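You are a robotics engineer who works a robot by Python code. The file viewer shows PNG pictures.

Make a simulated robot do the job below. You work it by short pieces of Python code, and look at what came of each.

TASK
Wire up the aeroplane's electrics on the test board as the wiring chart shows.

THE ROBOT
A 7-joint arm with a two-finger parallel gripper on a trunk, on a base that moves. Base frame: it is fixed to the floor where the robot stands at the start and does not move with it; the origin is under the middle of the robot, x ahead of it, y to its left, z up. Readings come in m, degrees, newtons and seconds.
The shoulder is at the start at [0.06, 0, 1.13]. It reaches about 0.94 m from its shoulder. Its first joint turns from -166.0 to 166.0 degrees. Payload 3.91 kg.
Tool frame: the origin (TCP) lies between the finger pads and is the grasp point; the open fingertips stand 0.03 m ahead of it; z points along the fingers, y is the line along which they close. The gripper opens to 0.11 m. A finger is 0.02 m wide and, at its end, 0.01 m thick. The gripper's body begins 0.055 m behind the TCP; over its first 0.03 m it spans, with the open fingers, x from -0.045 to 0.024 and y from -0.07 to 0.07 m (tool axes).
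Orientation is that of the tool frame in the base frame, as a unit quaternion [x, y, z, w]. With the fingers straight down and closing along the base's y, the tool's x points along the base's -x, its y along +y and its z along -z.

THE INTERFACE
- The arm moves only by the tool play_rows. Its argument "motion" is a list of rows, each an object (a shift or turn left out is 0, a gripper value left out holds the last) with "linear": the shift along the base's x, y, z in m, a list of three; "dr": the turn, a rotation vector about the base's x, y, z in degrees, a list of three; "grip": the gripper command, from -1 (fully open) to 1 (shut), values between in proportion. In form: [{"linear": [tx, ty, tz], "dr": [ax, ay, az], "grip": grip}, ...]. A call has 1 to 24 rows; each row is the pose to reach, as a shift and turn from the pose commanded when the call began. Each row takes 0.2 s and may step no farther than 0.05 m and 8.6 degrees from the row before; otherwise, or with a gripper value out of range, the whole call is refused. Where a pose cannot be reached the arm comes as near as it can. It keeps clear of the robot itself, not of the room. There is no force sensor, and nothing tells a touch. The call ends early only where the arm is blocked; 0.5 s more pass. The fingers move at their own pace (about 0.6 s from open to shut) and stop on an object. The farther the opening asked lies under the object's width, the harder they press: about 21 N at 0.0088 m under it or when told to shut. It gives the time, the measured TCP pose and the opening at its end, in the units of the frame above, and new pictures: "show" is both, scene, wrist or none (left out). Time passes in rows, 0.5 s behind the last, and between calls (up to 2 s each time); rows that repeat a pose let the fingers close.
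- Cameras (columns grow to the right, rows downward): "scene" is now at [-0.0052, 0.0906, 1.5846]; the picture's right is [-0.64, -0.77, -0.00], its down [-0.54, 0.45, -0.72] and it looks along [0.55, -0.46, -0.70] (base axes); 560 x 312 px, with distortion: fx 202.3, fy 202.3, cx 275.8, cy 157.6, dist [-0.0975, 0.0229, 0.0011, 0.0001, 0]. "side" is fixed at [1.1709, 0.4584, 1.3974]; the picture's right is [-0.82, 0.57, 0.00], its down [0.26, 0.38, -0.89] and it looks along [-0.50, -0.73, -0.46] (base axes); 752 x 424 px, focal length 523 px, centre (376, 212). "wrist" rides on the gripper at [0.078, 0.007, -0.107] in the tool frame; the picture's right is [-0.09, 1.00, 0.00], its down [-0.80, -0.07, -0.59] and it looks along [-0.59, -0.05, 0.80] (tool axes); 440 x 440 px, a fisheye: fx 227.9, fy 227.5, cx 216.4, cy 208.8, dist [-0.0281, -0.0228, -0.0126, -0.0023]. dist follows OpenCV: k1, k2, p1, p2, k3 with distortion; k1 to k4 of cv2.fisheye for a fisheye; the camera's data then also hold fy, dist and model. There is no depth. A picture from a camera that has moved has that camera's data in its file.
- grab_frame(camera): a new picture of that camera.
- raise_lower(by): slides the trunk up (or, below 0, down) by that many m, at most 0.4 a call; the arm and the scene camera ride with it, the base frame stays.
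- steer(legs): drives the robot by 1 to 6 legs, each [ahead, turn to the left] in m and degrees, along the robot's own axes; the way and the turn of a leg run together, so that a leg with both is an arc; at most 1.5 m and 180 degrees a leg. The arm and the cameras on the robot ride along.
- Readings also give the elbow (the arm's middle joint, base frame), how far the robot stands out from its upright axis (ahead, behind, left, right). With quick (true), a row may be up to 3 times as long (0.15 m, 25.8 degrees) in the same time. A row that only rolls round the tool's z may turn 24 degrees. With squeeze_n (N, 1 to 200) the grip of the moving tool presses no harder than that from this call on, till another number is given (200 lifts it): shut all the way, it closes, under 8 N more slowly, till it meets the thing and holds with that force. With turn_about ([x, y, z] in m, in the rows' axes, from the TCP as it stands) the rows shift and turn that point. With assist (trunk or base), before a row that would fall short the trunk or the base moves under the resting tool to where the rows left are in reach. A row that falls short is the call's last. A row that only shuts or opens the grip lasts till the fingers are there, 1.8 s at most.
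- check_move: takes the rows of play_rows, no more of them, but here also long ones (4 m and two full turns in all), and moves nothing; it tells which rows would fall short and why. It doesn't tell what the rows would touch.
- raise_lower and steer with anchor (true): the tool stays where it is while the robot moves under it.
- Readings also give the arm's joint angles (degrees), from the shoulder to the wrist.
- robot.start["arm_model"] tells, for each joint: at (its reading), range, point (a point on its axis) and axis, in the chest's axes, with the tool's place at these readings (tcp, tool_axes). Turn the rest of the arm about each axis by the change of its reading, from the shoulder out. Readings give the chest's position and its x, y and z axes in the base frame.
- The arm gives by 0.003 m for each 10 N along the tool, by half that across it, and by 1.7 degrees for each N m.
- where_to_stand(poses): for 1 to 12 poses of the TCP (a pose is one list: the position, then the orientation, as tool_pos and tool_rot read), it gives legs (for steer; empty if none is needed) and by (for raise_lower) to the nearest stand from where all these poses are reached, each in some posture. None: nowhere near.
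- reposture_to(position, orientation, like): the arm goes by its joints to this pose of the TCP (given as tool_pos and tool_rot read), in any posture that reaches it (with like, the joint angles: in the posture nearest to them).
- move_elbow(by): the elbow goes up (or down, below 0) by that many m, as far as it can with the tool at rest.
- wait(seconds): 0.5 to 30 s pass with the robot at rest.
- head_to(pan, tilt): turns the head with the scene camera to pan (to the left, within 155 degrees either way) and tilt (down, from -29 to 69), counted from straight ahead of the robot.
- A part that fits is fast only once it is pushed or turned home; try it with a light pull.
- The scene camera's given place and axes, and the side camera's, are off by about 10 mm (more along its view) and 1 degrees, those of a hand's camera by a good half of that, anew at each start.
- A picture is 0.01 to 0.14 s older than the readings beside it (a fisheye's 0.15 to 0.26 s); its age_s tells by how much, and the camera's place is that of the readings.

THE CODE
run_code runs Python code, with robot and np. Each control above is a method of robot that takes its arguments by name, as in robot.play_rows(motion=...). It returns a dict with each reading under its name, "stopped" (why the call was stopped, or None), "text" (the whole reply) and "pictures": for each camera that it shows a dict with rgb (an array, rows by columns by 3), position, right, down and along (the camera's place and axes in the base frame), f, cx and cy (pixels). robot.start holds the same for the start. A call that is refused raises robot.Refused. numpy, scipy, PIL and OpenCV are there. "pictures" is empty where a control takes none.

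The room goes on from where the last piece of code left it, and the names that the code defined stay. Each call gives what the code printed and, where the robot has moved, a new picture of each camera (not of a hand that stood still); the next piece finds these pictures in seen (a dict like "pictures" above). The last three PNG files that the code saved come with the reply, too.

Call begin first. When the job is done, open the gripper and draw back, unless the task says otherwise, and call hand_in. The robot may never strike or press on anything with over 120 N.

Request:
begin()

```text
The code runs in /workdir/runs/start0.
time: 0.0
tool_pos: [0.3255, -0.2681, 1.1198]
tool_rot: [0.0, 1.0, 0.0, 0.0]
width: 0.11
joint angles: [-64.2, -38.3, -86.3, 121.1, -41.8, 68.2, -2.8]
elbow: [-0.0068, -0.2268, 1.4295]
trunk travel left (down, up): [-0.575, 0.035]
robot x, y, heading: [0.0034, -0.0024, 0.3]
stands out: [0.371, 0.25, 0.258, 0.338]
chest position: [-0.0003, 0.0005, 1.1295]
chest axes: [[1.0, 0.0, 0.0], [0.0, 1.0, 0.0001], [0.0, -0.0001, 1.0]]
head pan, tilt: [-39.7, 44.2]
at 0 s; pictures: scene, wrist, side
```

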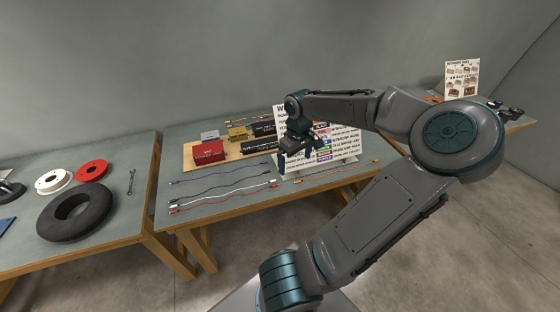

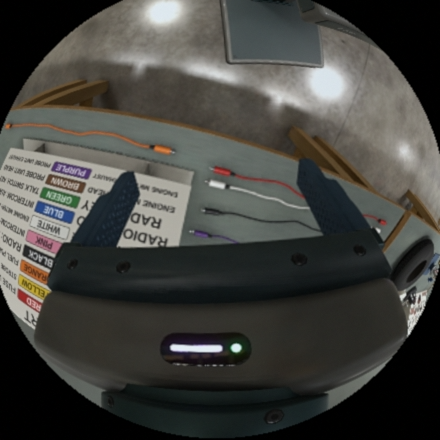

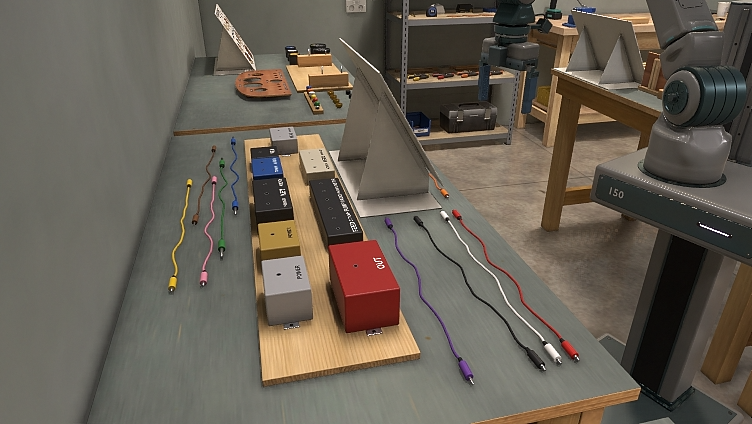

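```python
import numpy as np, cv2, json
from PIL import Image
s=robot.start
print(s.keys())
for k,v in s.items():
    if k not in('pictures','text'): print(k,v)
for c,p in s['pictures'].items():
    print(c,{k:v for k,v in p.items() if k!='rgb'})
def save(img,name,box=None,scale=3):
    if box is not None:
        x0,y0,x1,y1=box; img=img[y0:y1,x0:x1]
    im=cv2.resize(img,None,fx=scale,fy=scale,interpolation=cv2.INTER_CUBIC)
    Image.fromarray(im).save(name)
save(s['pictures']['scene']['rgb'],'a.png',(140,80,420,240),5)
save(s['pictures']['wrist']['rgb'][::-1,::-1],'b.png',None,3)
save(s['pictures']['side']['rgb'],'c.png',(150,100,620,400),3)
```

```text
dict_keys(['stopped', 'text', 'time', 'tool_pos', 'tool_rot', 'width', 'joint angles', 'elbow', 'trunk travel left (down, up)', 'robot x, y, heading', 'stands out', 'chest position', 'chest axes', 'head pan, tilt', 'pictures', 'arm_model'])
stopped None
time 0.0
tool_pos [0.3255, -0.2681, 1.1198]
tool_rot [0.0, 1.0, 0.0, 0.0]
width 0.11
joint angles [-64.2, -38.3, -86.3, 121.1, -41.8, 68.2, -2.8]
elbow [-0.0068, -0.2268, 1.4295]
trunk travel left (down, up) [-0.575, 0.035]
robot x, y, heading [0.0034, -0.0024, 0.3]
stands out [0.371, 0.25, 0.258, 0.338]
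chest position [-0.0003, 0.0005, 1.1295]
chest axes [[1.0, 0.0, 0.0], [0.0, 1.0, 0.0001], [0.0, -0.0001, 1.0]]
head pan, tilt [-39.7, 44.2]
arm_model {'at': [-64.22, -38.27, -86.34, 121.08, -41.75, 68.18, -2.78], 'range': [[-164.0, 164.0], [-84.0, 118.0], [-147.0, 147.0], [2.0, 147.0], [-164.0, 164.0], [-115.0, 115.0], [-172.0, 172.0]], 'point': [[0.06, 0.0001, -0.1599], [0.06, 0.0001, 0.0001], [0.0293, -0.0635, 0.0896], [-0.0076, -0.2266, 0.2999], [0.1055, -0.2573, 0.2845], [0.3262, -0.268, 0.1961], [0.3263, -0.268, 0.1261]], 'axis': [[0.0, -0.0001, -1.0], [-0.9005, 0.4349, 0.0], [-0.2694, -0.5577, 0.7851], [0.2833, 0.7333, 0.6181], [0.9273, -0.0452, -0.3715], [0.0486, 0.9988, -0.0002], [0.0002, -0.0002, -1.0]], 'slides': [False, False, False, False, False, False, False], 'tcp': [0.3263, -0.2681, -0.0089], 'tool_axes': [[-1.0, 0.0001, -0.0002], [0.0001, 1.0, -0.0002], [0.0002, -0.0002, -1.0]]}
scene {'position': array([-0.0052,  0.0906,  1.5846]), 'right': array([-6.393e-01, -7.689e-01, -1.000e-04]), 'down': array([-0.5359,  0.4456, -0.7171]), 'along': array([ 0.5514, -0.4584, -0.697 ]), 'f': 202.3, 'cx': 275.8, 'cy': 157.6, 'fy': 202.3, 'dist': array([-0.0975,  0.0229,  0.0011,  0.0001,  0.    ]), 'model': 'radial', 'age_s': 0.02}
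wrist {'position': array([ 0.2489, -0.2623,  1.2272]), 'right': array([ 8.770e-02,  9.961e-01, -4.000e-04]), 'down': array([ 0.8005, -0.0702,  0.5953]), 'along': array([ 0.5929, -0.0525, -0.8035]), 'f': 227.9, 'cx': 216.4, 'cy': 208.8, 'fy': 227.5, 'dist': array([-0.0281, -0.0228, -0.0126, -0.0023]), 'model': 'fisheye', 'age_s': 0.191}
side {'position': array([1.1709, 0.4584, 1.3974]), 'right': array([-0.824 ,  0.5666,  0.    ]), 'down': array([ 0.2598,  0.3778, -0.8887]), 'along': array([-0.5035, -0.7323, -0.4585]), 'f': 523.3, 'cx': 376.0, 'cy': 212.0, 'age_s': 0.128}
at 0 s; pictures: a.png, b.png, c.png
```

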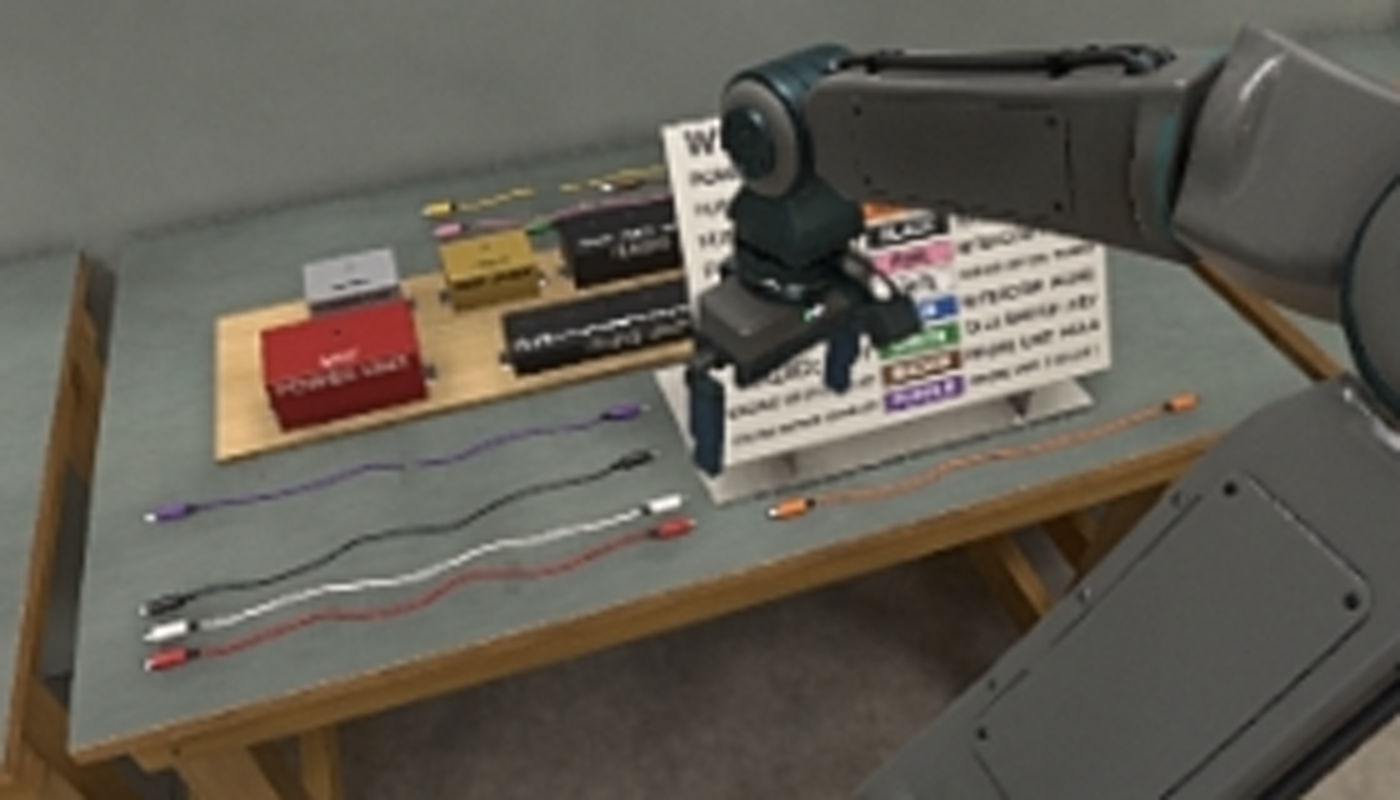

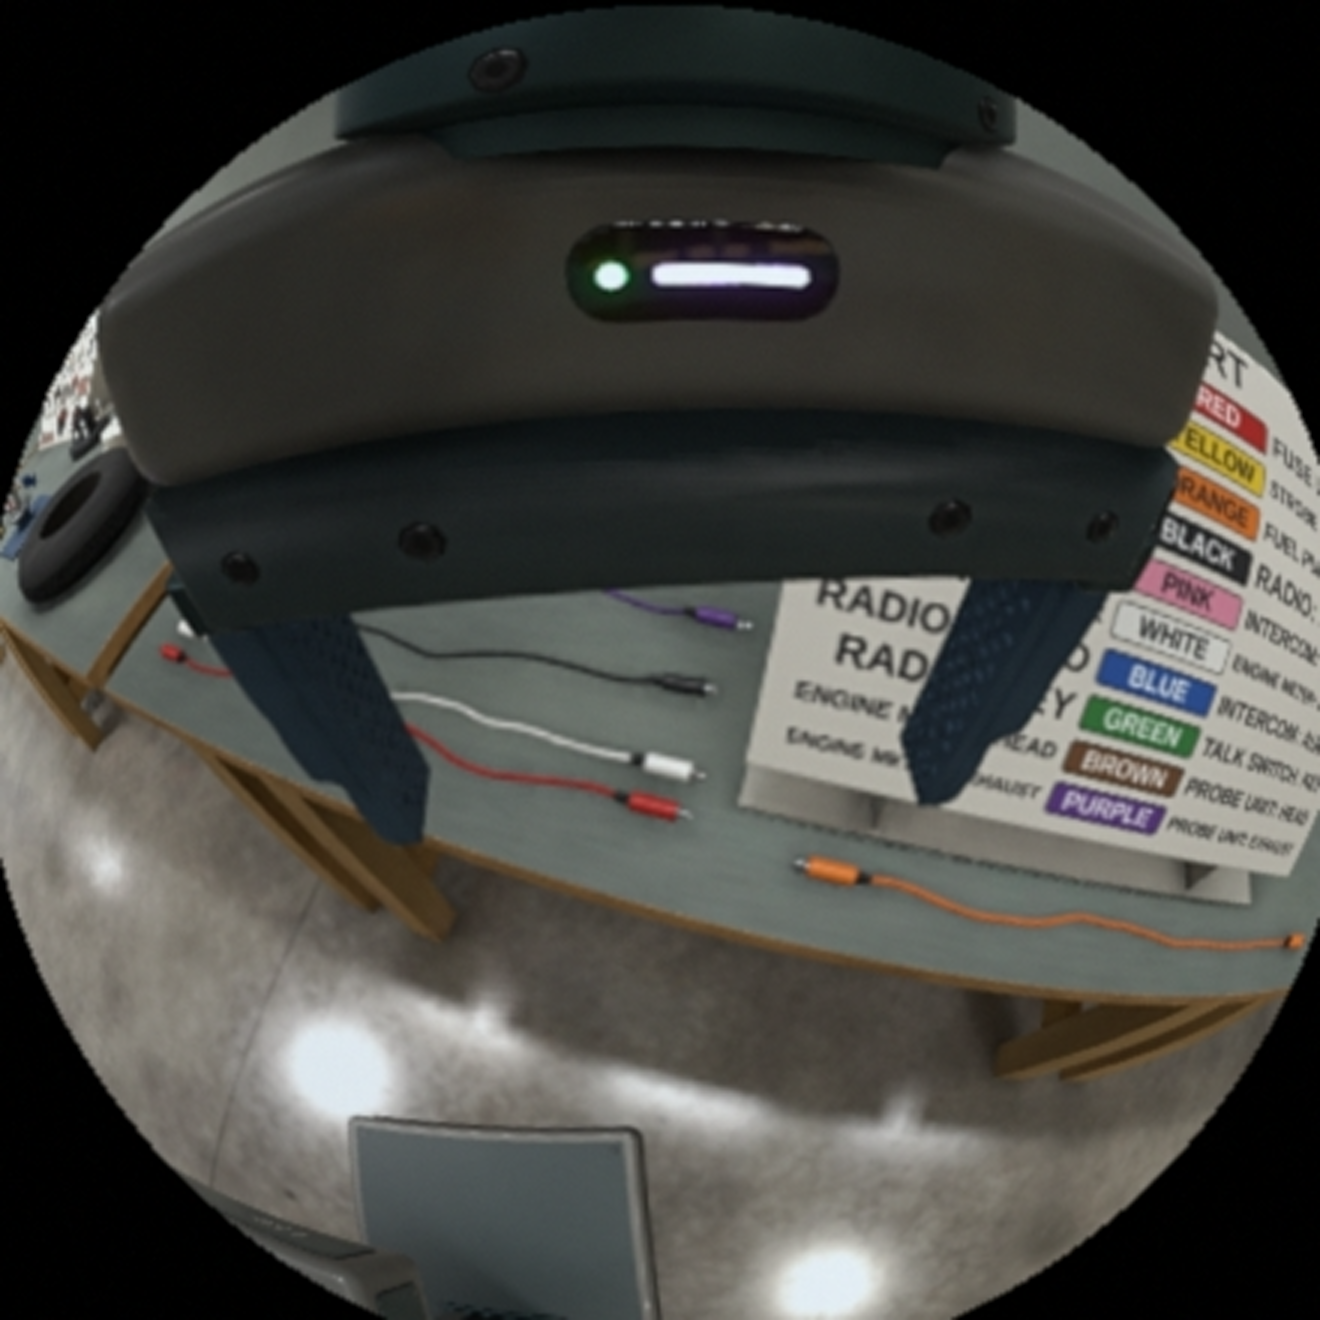

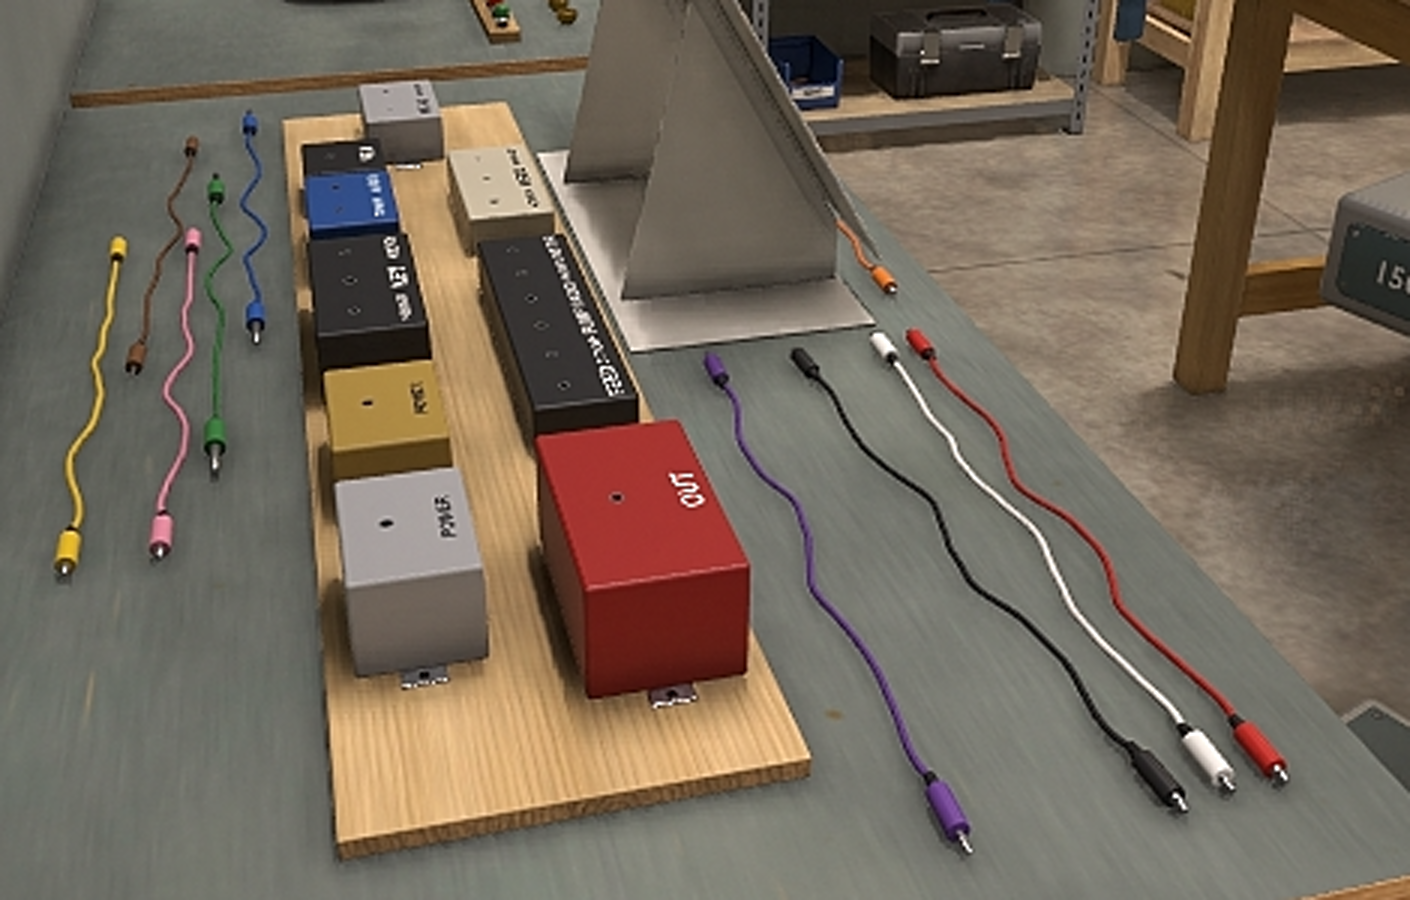

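```python
import time, os
from scipy.spatial.transform import Rotation as Rot
def ray(p,u,v):
    K=np.array([[p['f'],0,p['cx']],[0,p.get('fy',p['f']),p['cy']],[0,0,1]])
    pt=np.array([[[u,v]]],float)
    m=p.get('model')
    if m=='fisheye':
        x=(u-p['cx'])/p['f']; y=(v-p['cy'])/p['fy']; rd=np.hypot(x,y); k=p['dist']; th=rd
        for i in range(30):
            f=th*(1+k[0]*th**2+k[1]*th**4+k[2]*th**6+k[3]*th**8)-rd
            df=1+3*k[0]*th**2+5*k[1]*th**4+7*k[2]*th**6+9*k[3]*th**8
            th-=f/df
        d=np.array([np.sin(th)*x/max(rd,1e-9),np.sin(th)*y/max(rd,1e-9),np.cos(th)])
    elif m=='radial':
        q=cv2.undistortPointsIter(pt,K,np.array(p['dist']),None,None,(3,50,1e-9))[0,0]; d=np.array([q[0],q[1],1])
    else: d=np.array([(u-p['cx'])/p['f'],(v-p['cy'])/p['f'],1])
    d=d[0]*np.array(p['right'])+d[1]*np.array(p['down'])+d[2]*np.array(p['along'])
    return np.array(p['position']),d/np.linalg.norm(d)
def proj(p,X):
    X=np.atleast_2d(X)-p['position']
    c=np.stack([X@p['right'],X@p['down'],X@p['along']],1)
    m=p.get('model')
    if m=='fisheye':
        r=np.hypot(c[:,0],c[:,1]); th=np.arctan2(r,c[:,2]); k=p['dist']
        thc=np.minimum(th,1.2)
        rd=thc*(1+k[0]*thc**2+k[1]*thc**4+k[2]*thc**6+k[3]*thc**8)+(th-thc)
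        x=rd*c[:,0]/np.maximum(r,1e-12); y=rd*c[:,1]/np.maximum(r,1e-12)
    else:
        x=c[:,0]/c[:,2]; y=c[:,1]/c[:,2]
        if m=='radial':
            k1,k2,p1,p2,k3=p['dist']; r2=x*x+y*y; g=1+k1*r2+k2*r2**2+k3*r2**3
            x,y=x*g+2*p1*x*y+p2*(r2+2*x*x), y*g+p1*(r2+2*y*y)+2*p2*x*y
    return np.stack([p['cx']+p['f']*x,p['cy']+p.get('fy',p['f'])*y],1)
def tri(rays):
    A=np.zeros((3,3));b=np.zeros(3)
    for o,d in rays:
        M=np.eye(3)-np.outer(d,d);A+=M;b+=M@o
    X=np.linalg.solve(A,b)
    return X,[round(float(np.linalg.norm(np.cross(X-o,d))),4) for o,d in rays]
def onz(p,u,v,z):
    o,d=ray(p,u,v); return o+d*(z-o[2])/d[2]
np.set_printoptions(precision=4,suppress=True,linewidth=150)
P=s['pictures']
def A(x,y): return ray(P['scene'],140+x/5-0.4,80+y/5-0.4)
def C(x,y): return ray(P['side'],150+x/3-.33,100+y/3-.33)
def B(x,y): return ray(P['wrist'],439-(x/3-.33),439-(y/3-.33))
print('red L',tri([A(165,659),C(1258,747)]))
print('red R',tri([A(670,528),C(920,343),B(652,805)]))
print('purple L',tri([A(172,512),C(945,808)]))
print('purple R',tri([A(622,412),C(715,368),B(715,617)]))
print('orange',tri([A(790,509),C(883,278),B(832,870)]))
print('board corner',tri([A(218,460),C(808,762)]))
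print('board corner2',tri([A(218,318),C(338,845)]))
print('out',tri([A(337,332),C(616,496)]))
print('yellow',tri([A(438,209),C(68,548)]))
print('chart top',tri([A(662,126),ray(P['side'],339,38)]))
print('table corner',tri([A(72,750),ray(P['side'],640,388)]))
```

```text
red L (array([0.5976, 0.1385, 0.8629]), [0.0083, 0.0083])
red R (array([ 0.4414, -0.2726,  0.8597]), [0.0077, 0.0131, 0.0058])
purple L (array([0.7518, 0.0788, 0.8602]), [0.0069, 0.0069])
purple R (array([ 0.5891, -0.3289,  0.8589]), [0.0077, 0.0111, 0.0034])
orange (array([ 0.3886, -0.3741,  0.8577]), [0.0086, 0.0136, 0.0059])
board corner (array([0.7867, 0.0192, 0.8613]), [0.0068, 0.0068])
board corner2 (array([ 0.9977, -0.061 ,  0.862 ]), [0.0051, 0.0051])
out (array([ 0.7982, -0.1339,  0.9354]), [0.0075, 0.0075])
yellow (array([ 1.0324, -0.3679,  0.8593]), [0.0077, 0.0077])
chart top (array([ 0.6243, -0.4154,  1.1893]), [0.053, 0.053])
table corner (array([0.5705, 0.2326, 0.8518]), [0.0044, 0.0044])
at 0 s; pictures: none, as the robot has not moved
```

```python
LOG=[]
class St: pass
S=St()
def upd(r):
    S.r=r; S.p=np.array(r['tool_pos']); S.R=Rot.from_quat(r['tool_rot']); S.w=r['width']; S.q=np.array(r['joint angles'])
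    return r
upd(s); S.grip=-1
def mkrows(wps,step=0.04,astep=7.5,p0=None,R0=None):
    p0=S.p if p0 is None else p0; R0=S.R if R0 is None else R0
    out=[];p=p0;R=R0
    for (p1,R1) in wps:
        p1=np.array(p1,float); rv=(R1*R.inv()).as_rotvec()
        n=int(max(1,np.ceil(np.linalg.norm(p1-p)/step),np.ceil(np.degrees(np.linalg.norm(rv))/astep)))
        for i in range(1,n+1):
            out.append((p+(p1-p)*i/n,Rot.from_rotvec(rv*i/n)*R))
        p=p1;R=R1
    return out
def rel(poses,p0,R0,grip=None):
    rows=[]
    for p,R in poses:
        d={'linear':[float(x) for x in p-p0],'dr':[float(x) for x in (R*R0.inv()).as_rotvec(degrees=True)]}
        if grip is not None: d['grip']=float(grip)
        rows.append(d)
    return rows
def check(wps):
    return robot.check_move(motion=rel([(np.array(p,float),R) for p,R in wps],S.p,S.R))['text']
def go(wps,step=0.04,astep=7.5,grip=None,verbose=True,**kw):
    poses=mkrows(wps,step,astep)
    while poses:
        ch=poses[:20];poses=poses[20:]
        r=upd(robot.play_rows(motion=rel(ch,S.p,S.R,grip),**kw))
        e=np.linalg.norm(S.p-ch[-1][0]); ea=np.degrees((S.R*ch[-1][1].inv()).magnitude())
        if r['stopped'] or e>0.01 or ea>3:
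            print('!!! stopped/short',r['stopped'],e,ea); print(r['text']); return False
    if verbose: print('at',S.p,'err',round(e,4),round(ea,2),'w',S.w,'q',S.q)
    return True
Rdown=Rot.from_quat([0,1,0,0])
print(check([([0.33,-0.1,1.25],Rdown),([0.35,0.2,1.25],Rdown)]))
```

```text
every row is in reach
at 0 s; pictures: scene, wrist, side
```

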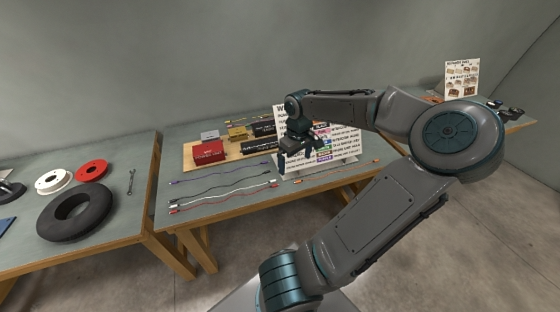

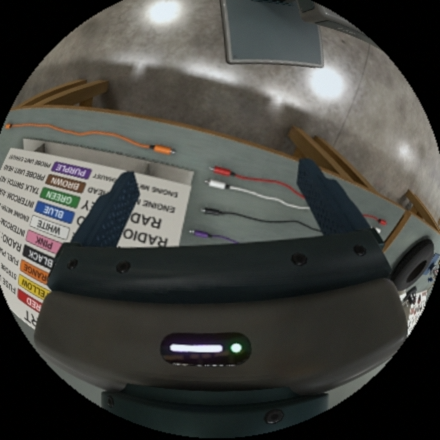

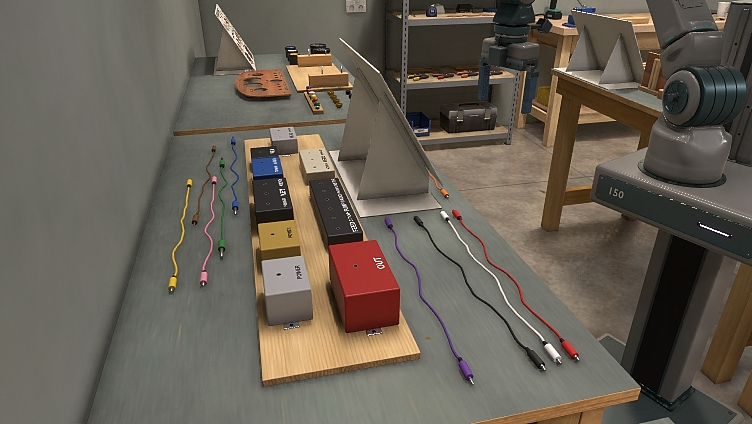

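```python
go([([0.33,-0.1,1.2],Rdown),([0.40,0.2,1.2],Rdown)])
r=robot.head_to(pan=-50,tilt=42); upd(r)
p=r['pictures']['scene']
save(p['rgb'],'a.png',(170,70,370,220),6)
```

```text
at [0.4019 0.2011 1.2016] err 0.0027 0.26 w 0.11 q [-71.1   4.6 -42.9 109.4   3.2  67.4  27.1]
at 4 s; pictures: scene, wrist, side, a.png
```

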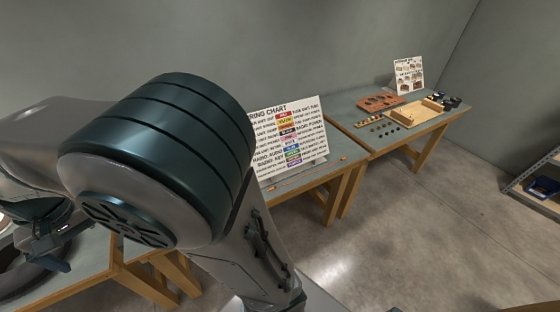

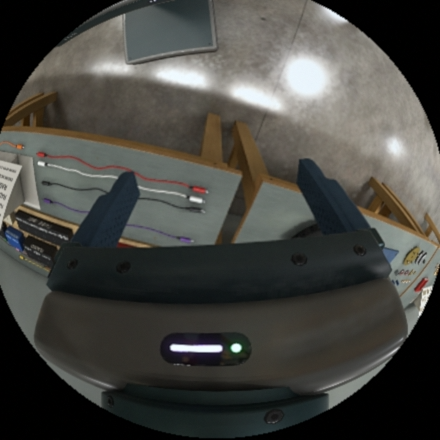

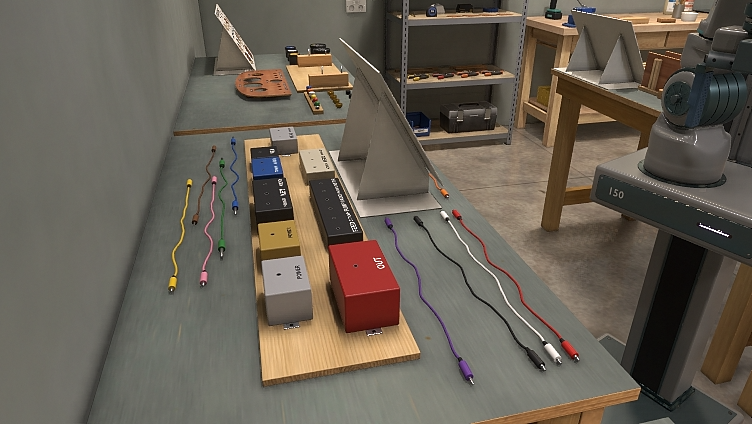

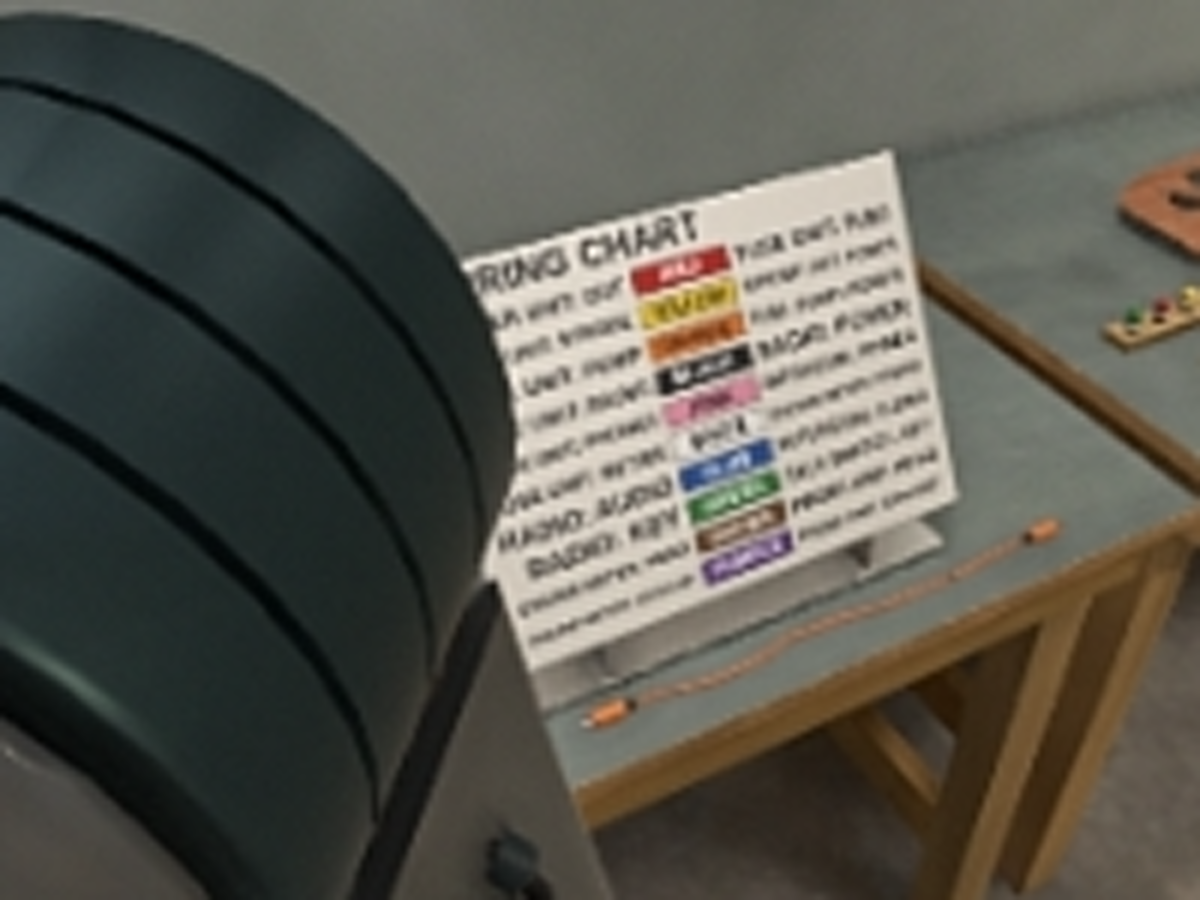

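```python
def A2(x,y): return ray(p,170+x/6-0.42,70+y/6-0.42)
print('TR',tri([A2(890,150),ray(P['side'],339,38)]))
print('BR',tri([A2(957,497),A(1110,368),B(1285,875)]))
print('BL',tri([A2(531,668),A(722,465),B(748,762),ray(P['side'],441,184)]))
print('TL',tri([A(662,126),ray(P['side'],383,76)]))
print('orange R',tri([A2(1043,531),A(1182,403)]),onz(p,170+1043/6-.42,70+531/6-.42,0.858))
print('table corner R',onz(p,170+1180/6-.42,70+515/6-.42,0.852))
save(P['side']['rgb'],'c.png',(300,20,500,220),5)
```

```text
TR (array([ 0.4335, -0.7815,  1.1651]), [0.0074, 0.0074])
BR (array([ 0.2741, -0.685 ,  0.9287]), [0.0004, 0.0035, 0.0031])
BL (array([ 0.4368, -0.3301,  0.907 ]), [0.0054, 0.0072, 0.0082, 0.0159])
TL (array([ 0.5797, -0.3757,  1.1647]), [0.0021, 0.0021])
orange R (array([ 0.2174, -0.7607,  0.8712]), [0.0001, 0.0001]) [ 0.2217 -0.7762  0.858 ]
table corner R [ 0.1332 -0.8885  0.852 ]
at 4 s; pictures: c.png
```

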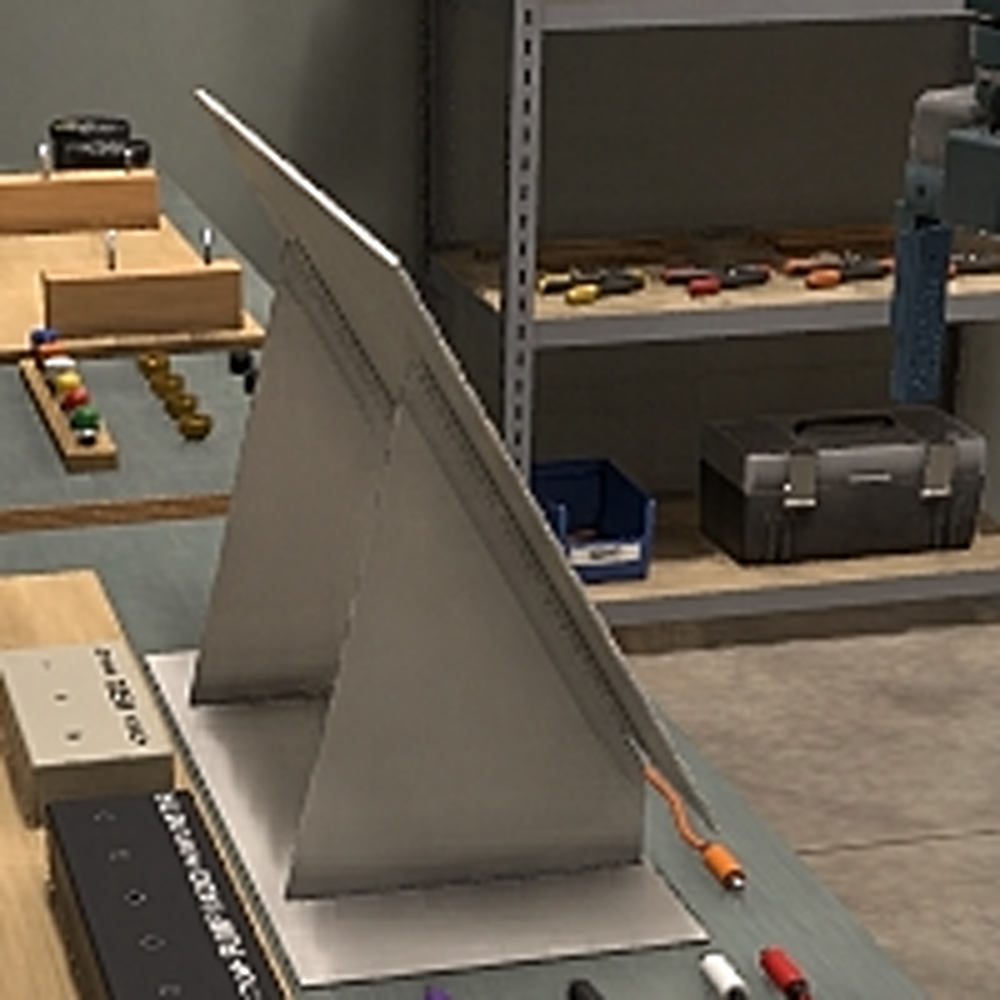

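```python
TH=np.radians(-21.0)
RT=Rot.from_rotvec([0,0,TH])
def W(u,v,z): return RT.apply([u,v,z])
def T(X): return RT.inv().apply(X)
def ori(yaw,pitch):
    # yaw (table frame): heading of tool -x when down; pitch>0: fingers tilt toward that heading (away from camera side)
    return RT*Rot.from_rotvec([0,0,np.radians(yaw)])*Rot.from_rotvec([0,-np.radians(pitch),0])*Rdown
print(RT.inv().apply(ori(0,45).as_matrix().T))
# commanded-pose tracking
S.cp=np.array([0.40,0.2,1.2])+np.array([0.326,-0.2676,1.1206])-np.array(s['tool_pos']); S.cR=Rdown
def go(wps,step=0.04,astep=7.5,grip=None,verbose=True,tol=0.01,**kw):
    poses=mkrows(wps,step,astep,S.cp,S.cR)
    while poses:
        ch=poses[:24];poses=poses[24:]
        r=upd(robot.play_rows(motion=rel(ch,S.cp,S.cR,grip),**kw))
        S.cp,S.cR=ch[-1]
        e=S.p-S.cp; ea=np.degrees((S.R*S.cR.inv()).magnitude())
        if r['stopped'] or np.linalg.norm(e)>tol or ea>3:
            print('!!! stopped/short',r['stopped'],e,ea); print(r['text']); S.cp,S.cR=S.p.copy(),S.R; return False
    if verbose: print('at T',T(S.p),'err mm',np.round(T(e)*1000,1),round(ea,2),'w',S.w,'q',S.q)
    return True
wps=[(W(0.42,-0.1,1.25),ori(0,0)),(W(0.42,-0.36,1.22),ori(-10,40))]
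print(check(wps))
go(wps)
p=robot.grab_frame(camera='wrist')['pictures']['wrist']
save(p['rgb'][::-1,::-1],'a.png',None,3)
```

```text
[[-0.7071 -0.     -0.7071]
 [-0.      1.      0.    ]
 [ 0.7071  0.     -0.7071]]
every row is in reach
at T [ 0.4215 -0.3626  1.2203] err mm [ 1.5 -2.6  0.3] 0.32 w 0.11 q [-40.2 -47.7 -83.  106.4 -45.5  44.2  -3.2]
at 8 s; pictures: scene, wrist, side, a.png
```

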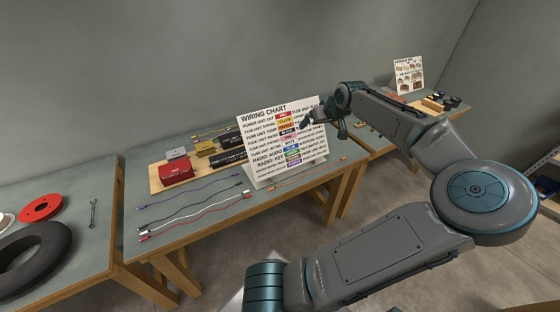

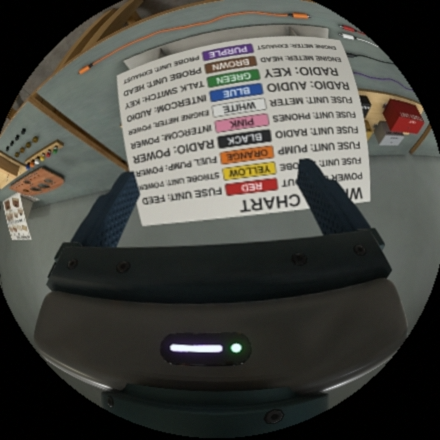

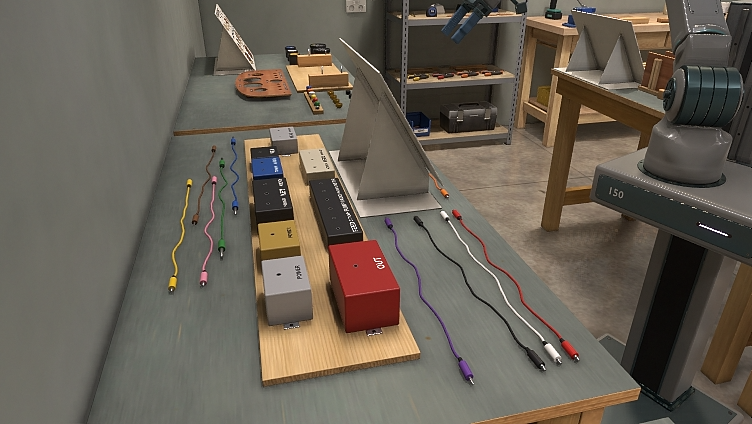

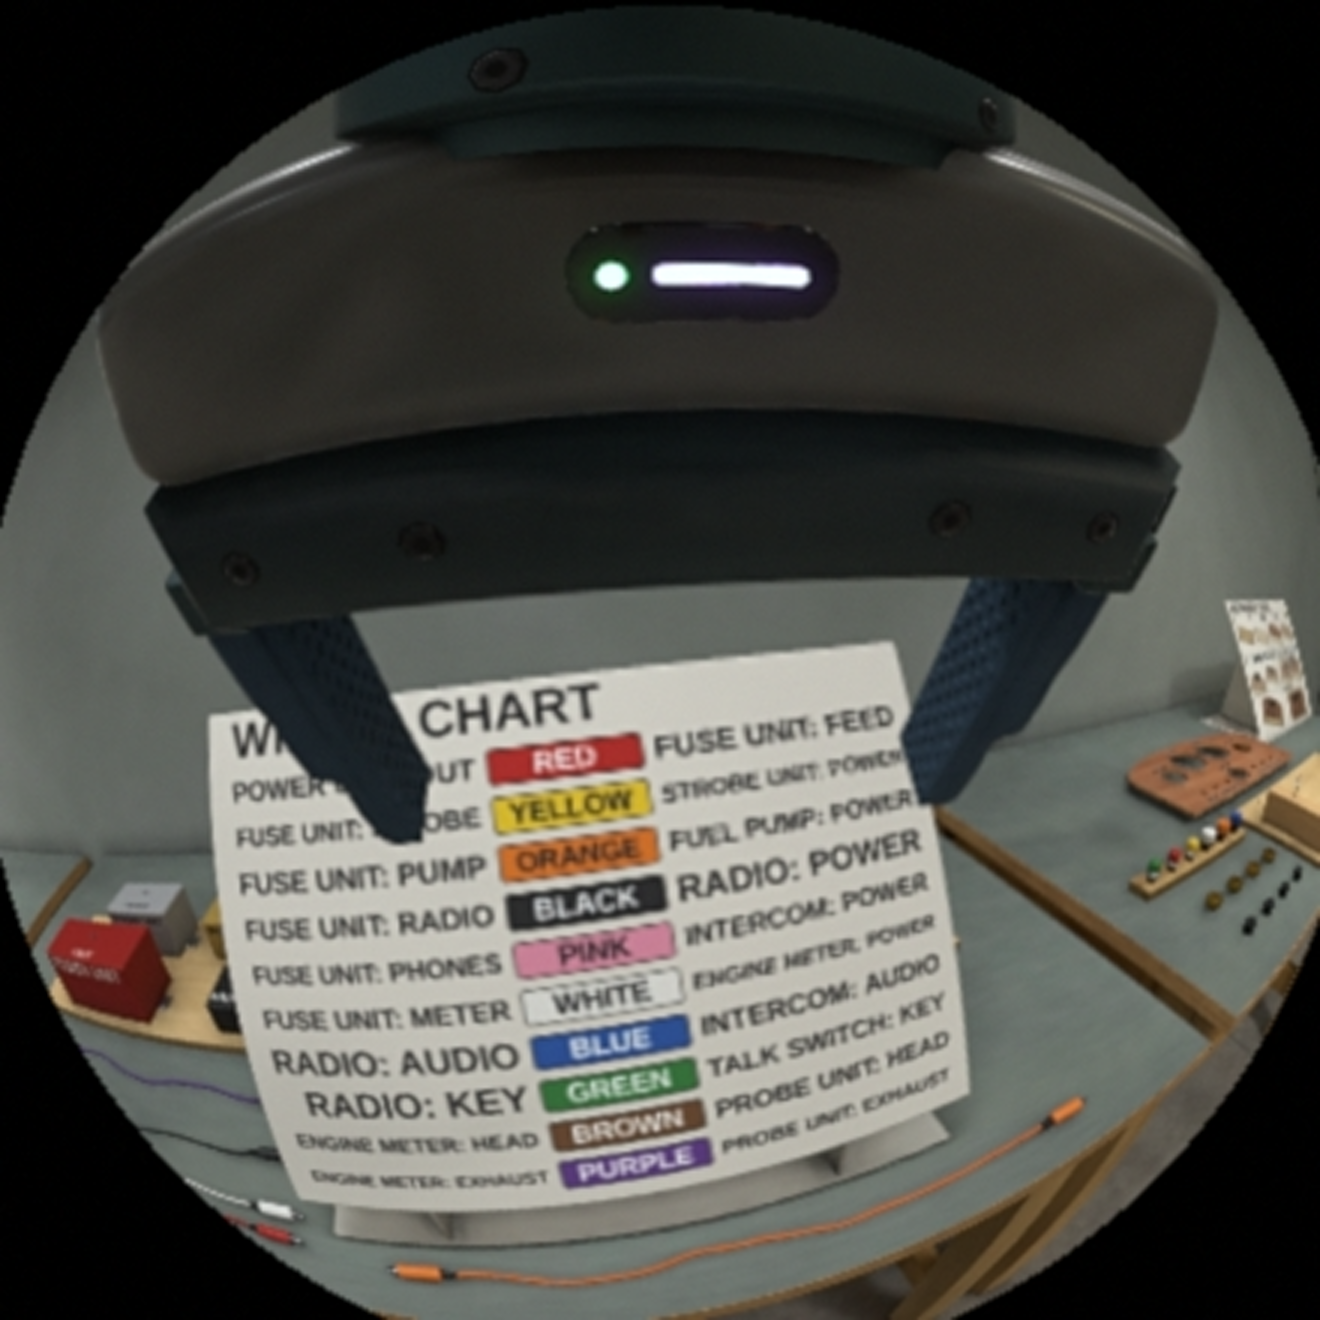

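```python
print(S.r['text'])
r=robot.head_to(pan=-10,tilt=69); upd(r)
p=r['pictures']['scene']; ps=p
save(p['rgb'],'a.png',None,2.5)
save(seen['side']['rgb'],'c.png',(540,0,752,424),3)
print(p['position'])
```

```text
time: 8.5
tool_pos: [0.2636, -0.4896, 1.2203]
tool_rot: [0.25, 0.907, -0.09, 0.328]
width: 0.11
joint angles: [-40.2, -47.7, -83.0, 106.4, -45.5, 44.2, -3.2]
elbow: [-0.1281, -0.2084, 1.3884]
joints allow a turn about the tool's z of: [240.0, -180.0]
trunk travel left (down, up): [-0.575, 0.035]
robot x, y, heading: [0.0034, -0.0024, 0.3]
stands out: [0.32, 0.25, 0.258, 0.559]
chest position: [-0.0001, 0.0006, 1.1291]
chest axes: [[1.0, -0.0001, -0.0002], [0.0001, 1.0, 0.0], [0.0002, 0.0, 1.0]]
head pan, tilt: [-50.0, 42.0]
[-0.0162  0.1391  1.5506]
at 10 s; pictures: scene, wrist, side, a.png, c.png
```

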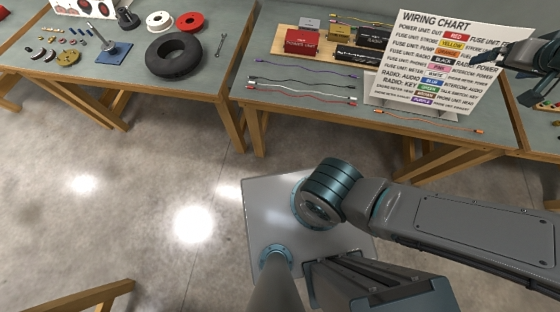

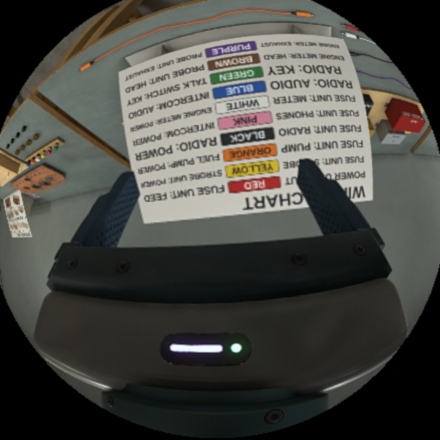

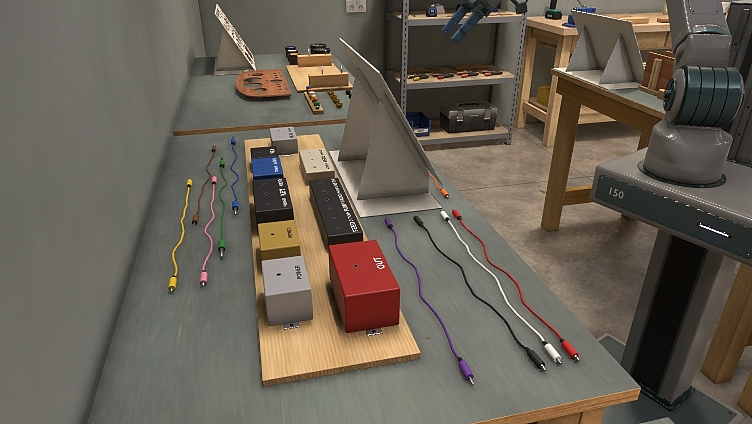

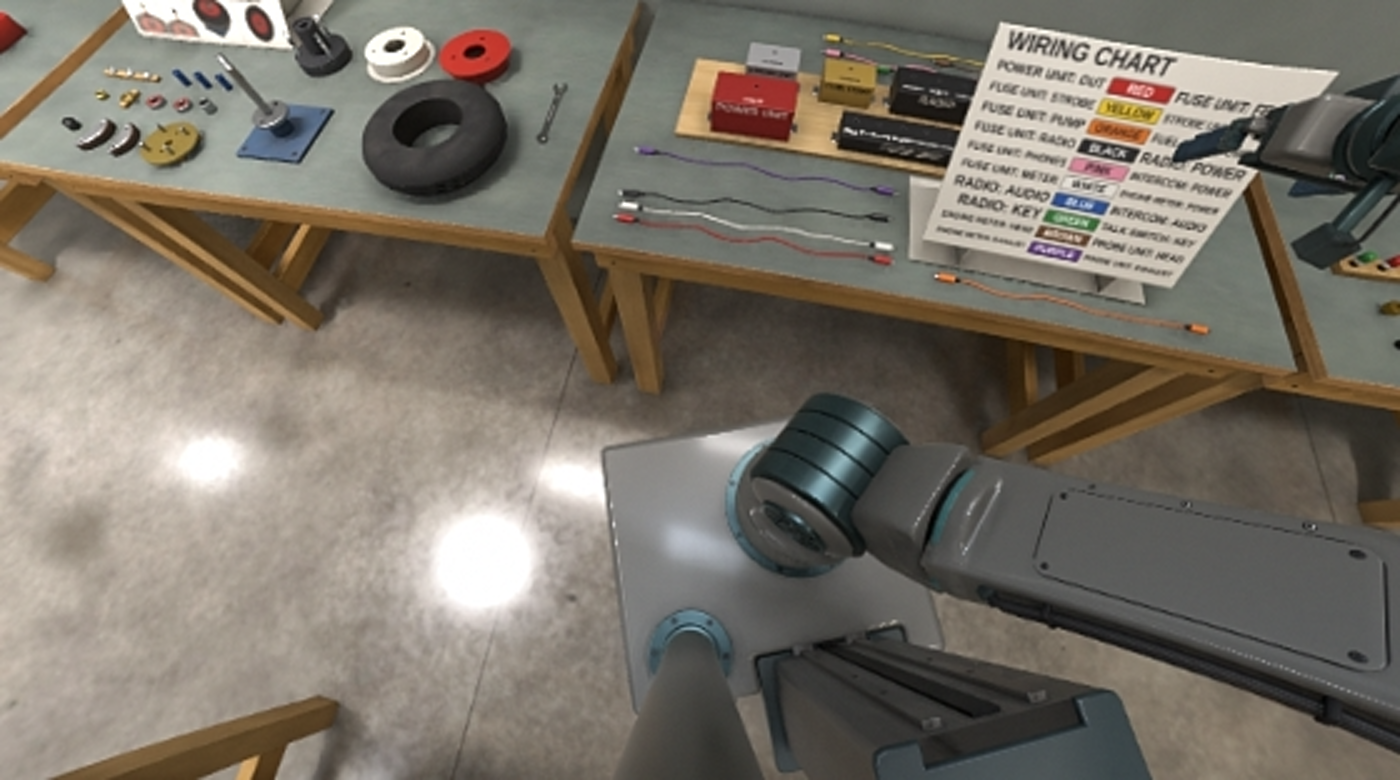

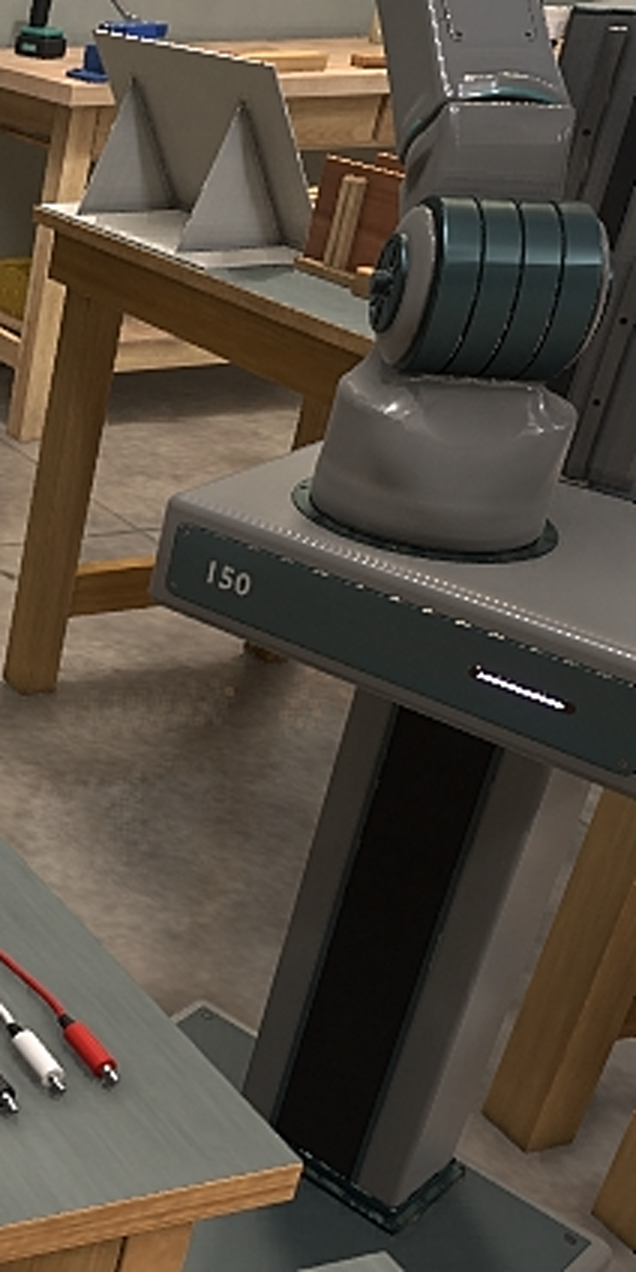

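```python
sd=P['side']
for z in (0.95,0.97,0.99):
    print(z,onz(ps,603/2.5,448/2.5,z),onz(ps,790/2.5,421/2.5,z),onz(ps,942/2.5,645/2.5,z),onz(sd,540+175/3,497/3,z))
def onx(p,u,v,x):
    o,d=ray(p,u,v); return o+d*(x-o[0])/d[0]
for x in (0.15,0.17,0.19): print(x,onx(sd,540+175/3,497/3,x),onx(sd,540+160/3,600/3,x),onx(sd,540+636/3,795/3,x))
for x in (-0.1,-0.05,0): print('col',x,onx(sd,540+245/3,1100/3,x),onx(sd,540+390/3,1200/3,x))
print('arm base flange',tri([ray(ps,727/2.5,500/2.5),ray(sd,540+520/3,555/3)]))
for pt in [(640,392),(1045,462),(985,450)]: print('leg',T(onz(ps,pt[0]/2.5,pt[1]/2.5,0)))
print('edge',T(onz(ps,575/2.5,243/2.5,.852)),T(onz(ps,1295/2.5,372/2.5,.852)))
```

```text
0.95 [0.1623 0.2151 0.95  ] [ 0.1557 -0.0196  0.95  ] [-0.1297 -0.1252  0.95  ] [ 0.1383 -0.16    0.95  ]
0.97 [0.1564 0.2125 0.97  ] [ 0.1499 -0.0143  0.97  ] [-0.1259 -0.1164  0.97  ] [ 0.1845 -0.1324  0.97  ]
0.99 [0.1504 0.21   0.99  ] [ 0.1442 -0.009   0.99  ] [-0.1222 -0.1076  0.99  ] [ 0.2306 -0.1048  0.99  ]
0.15 [ 0.15   -0.1531  0.9551] [ 0.15   -0.1477  0.8722] [0.15   0.1844 0.8737]
0.17 [ 0.17   -0.1411  0.9637] [ 0.17   -0.1358  0.8825] [0.17   0.1898 0.884 ]
0.19 [ 0.19   -0.1291  0.9724] [ 0.19   -0.124   0.8928] [0.19   0.1952 0.8942]
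col -0.1 [-0.1    -0.0956  0.2708] [-0.1     0.0534  0.2653]
col -0.05 [-0.05   -0.0738  0.3151] [-0.05    0.0693  0.3098]
col 0 [ 0.     -0.052   0.3595] [0.     0.0853 0.3543]
arm base flange (array([0.075 , 0.0675, 0.9656]), [0.0126, 0.0126])
leg [0.5031 0.3992 0.    ]
leg [ 0.5123 -0.95    0.    ]
leg [ 0.5164 -0.7445  0.    ]
edge [0.4363 0.4188 0.852 ] [ 0.4338 -0.8163  0.852 ]
at 10 s; pictures: none, as the robot has not moved
```

```python
print('column',onz(ps,757/2.5,655/2.5,0.965),onz(ps,900/2.5,625/2.5,0.965))
go([(W(0.40,-0.2,1.28),ori(0,10)),(W(0.40,0.0,1.28),ori(0,0))])
def sync(r):
    upd(r); S.cp=S.p.copy(); S.cR=S.R
r=robot.raise_lower(by=0.035); sync(r); print(r['text'])
r=robot.steer(legs=[[0.2,0],[0,-21]]); sync(r); print(r['text'])
```

```text
column [-0.0961  0.081   0.965 ] [-0.0975 -0.0788  0.965 ]
at T [ 0.4009 -0.0009  1.2804] err mm [ 0.9 -0.9  0.4] 0.26 w 0.11 q [-51.9 -18.2 -60.7 107.3 -16.2  82.   16. ]
time: 13.6
tool_pos: [0.3727, -0.1432, 1.3157]
tool_rot: [0.184, 0.983, -0.001, 0.001]
width: 0.11
joint angles: [-52.7, -18.5, -61.1, 107.1, -16.5, 82.2, 16.3]
elbow: [0.0225, -0.1009, 1.5324]
trunk travel left (down, up): [-0.61, 0.0]
robot x, y, heading: [0.0034, -0.0024, 0.3]
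stands out: [0.421, 0.25, 0.258, 0.258]
chest position: [-0.0, 0.0002, 1.1648]
chest axes: [[1.0, 0.0, 0.0], [0.0, 1.0, 0.0], [0.0, 0.0, 1.0]]
head pan, tilt: [-10.1, 68.8]
time: 16.5
tool_pos: [0.5012, -0.2678, 1.3149]
tool_rot: [0.359, 0.933, -0.001, 0.001]
width: 0.11
joint angles: [-52.6, -18.5, -61.0, 107.1, -16.5, 82.3, 16.4]
elbow: [0.1864, -0.1041, 1.5305]
trunk travel left (down, up): [-0.61, 0.0]
robot x, y, heading: [0.2001, -0.0006, -20.8]
stands out: [0.421, 0.259, 0.258, 0.258]
chest position: [0.2023, -0.0003, 1.1641]
chest axes: [[0.9341, -0.3571, 0.0], [0.3571, 0.9341, 0.0], [0.0, 0.0, 1.0]]
head pan, tilt: [-10.1, 68.8]
at 16 s; pictures: scene, wrist, side
```

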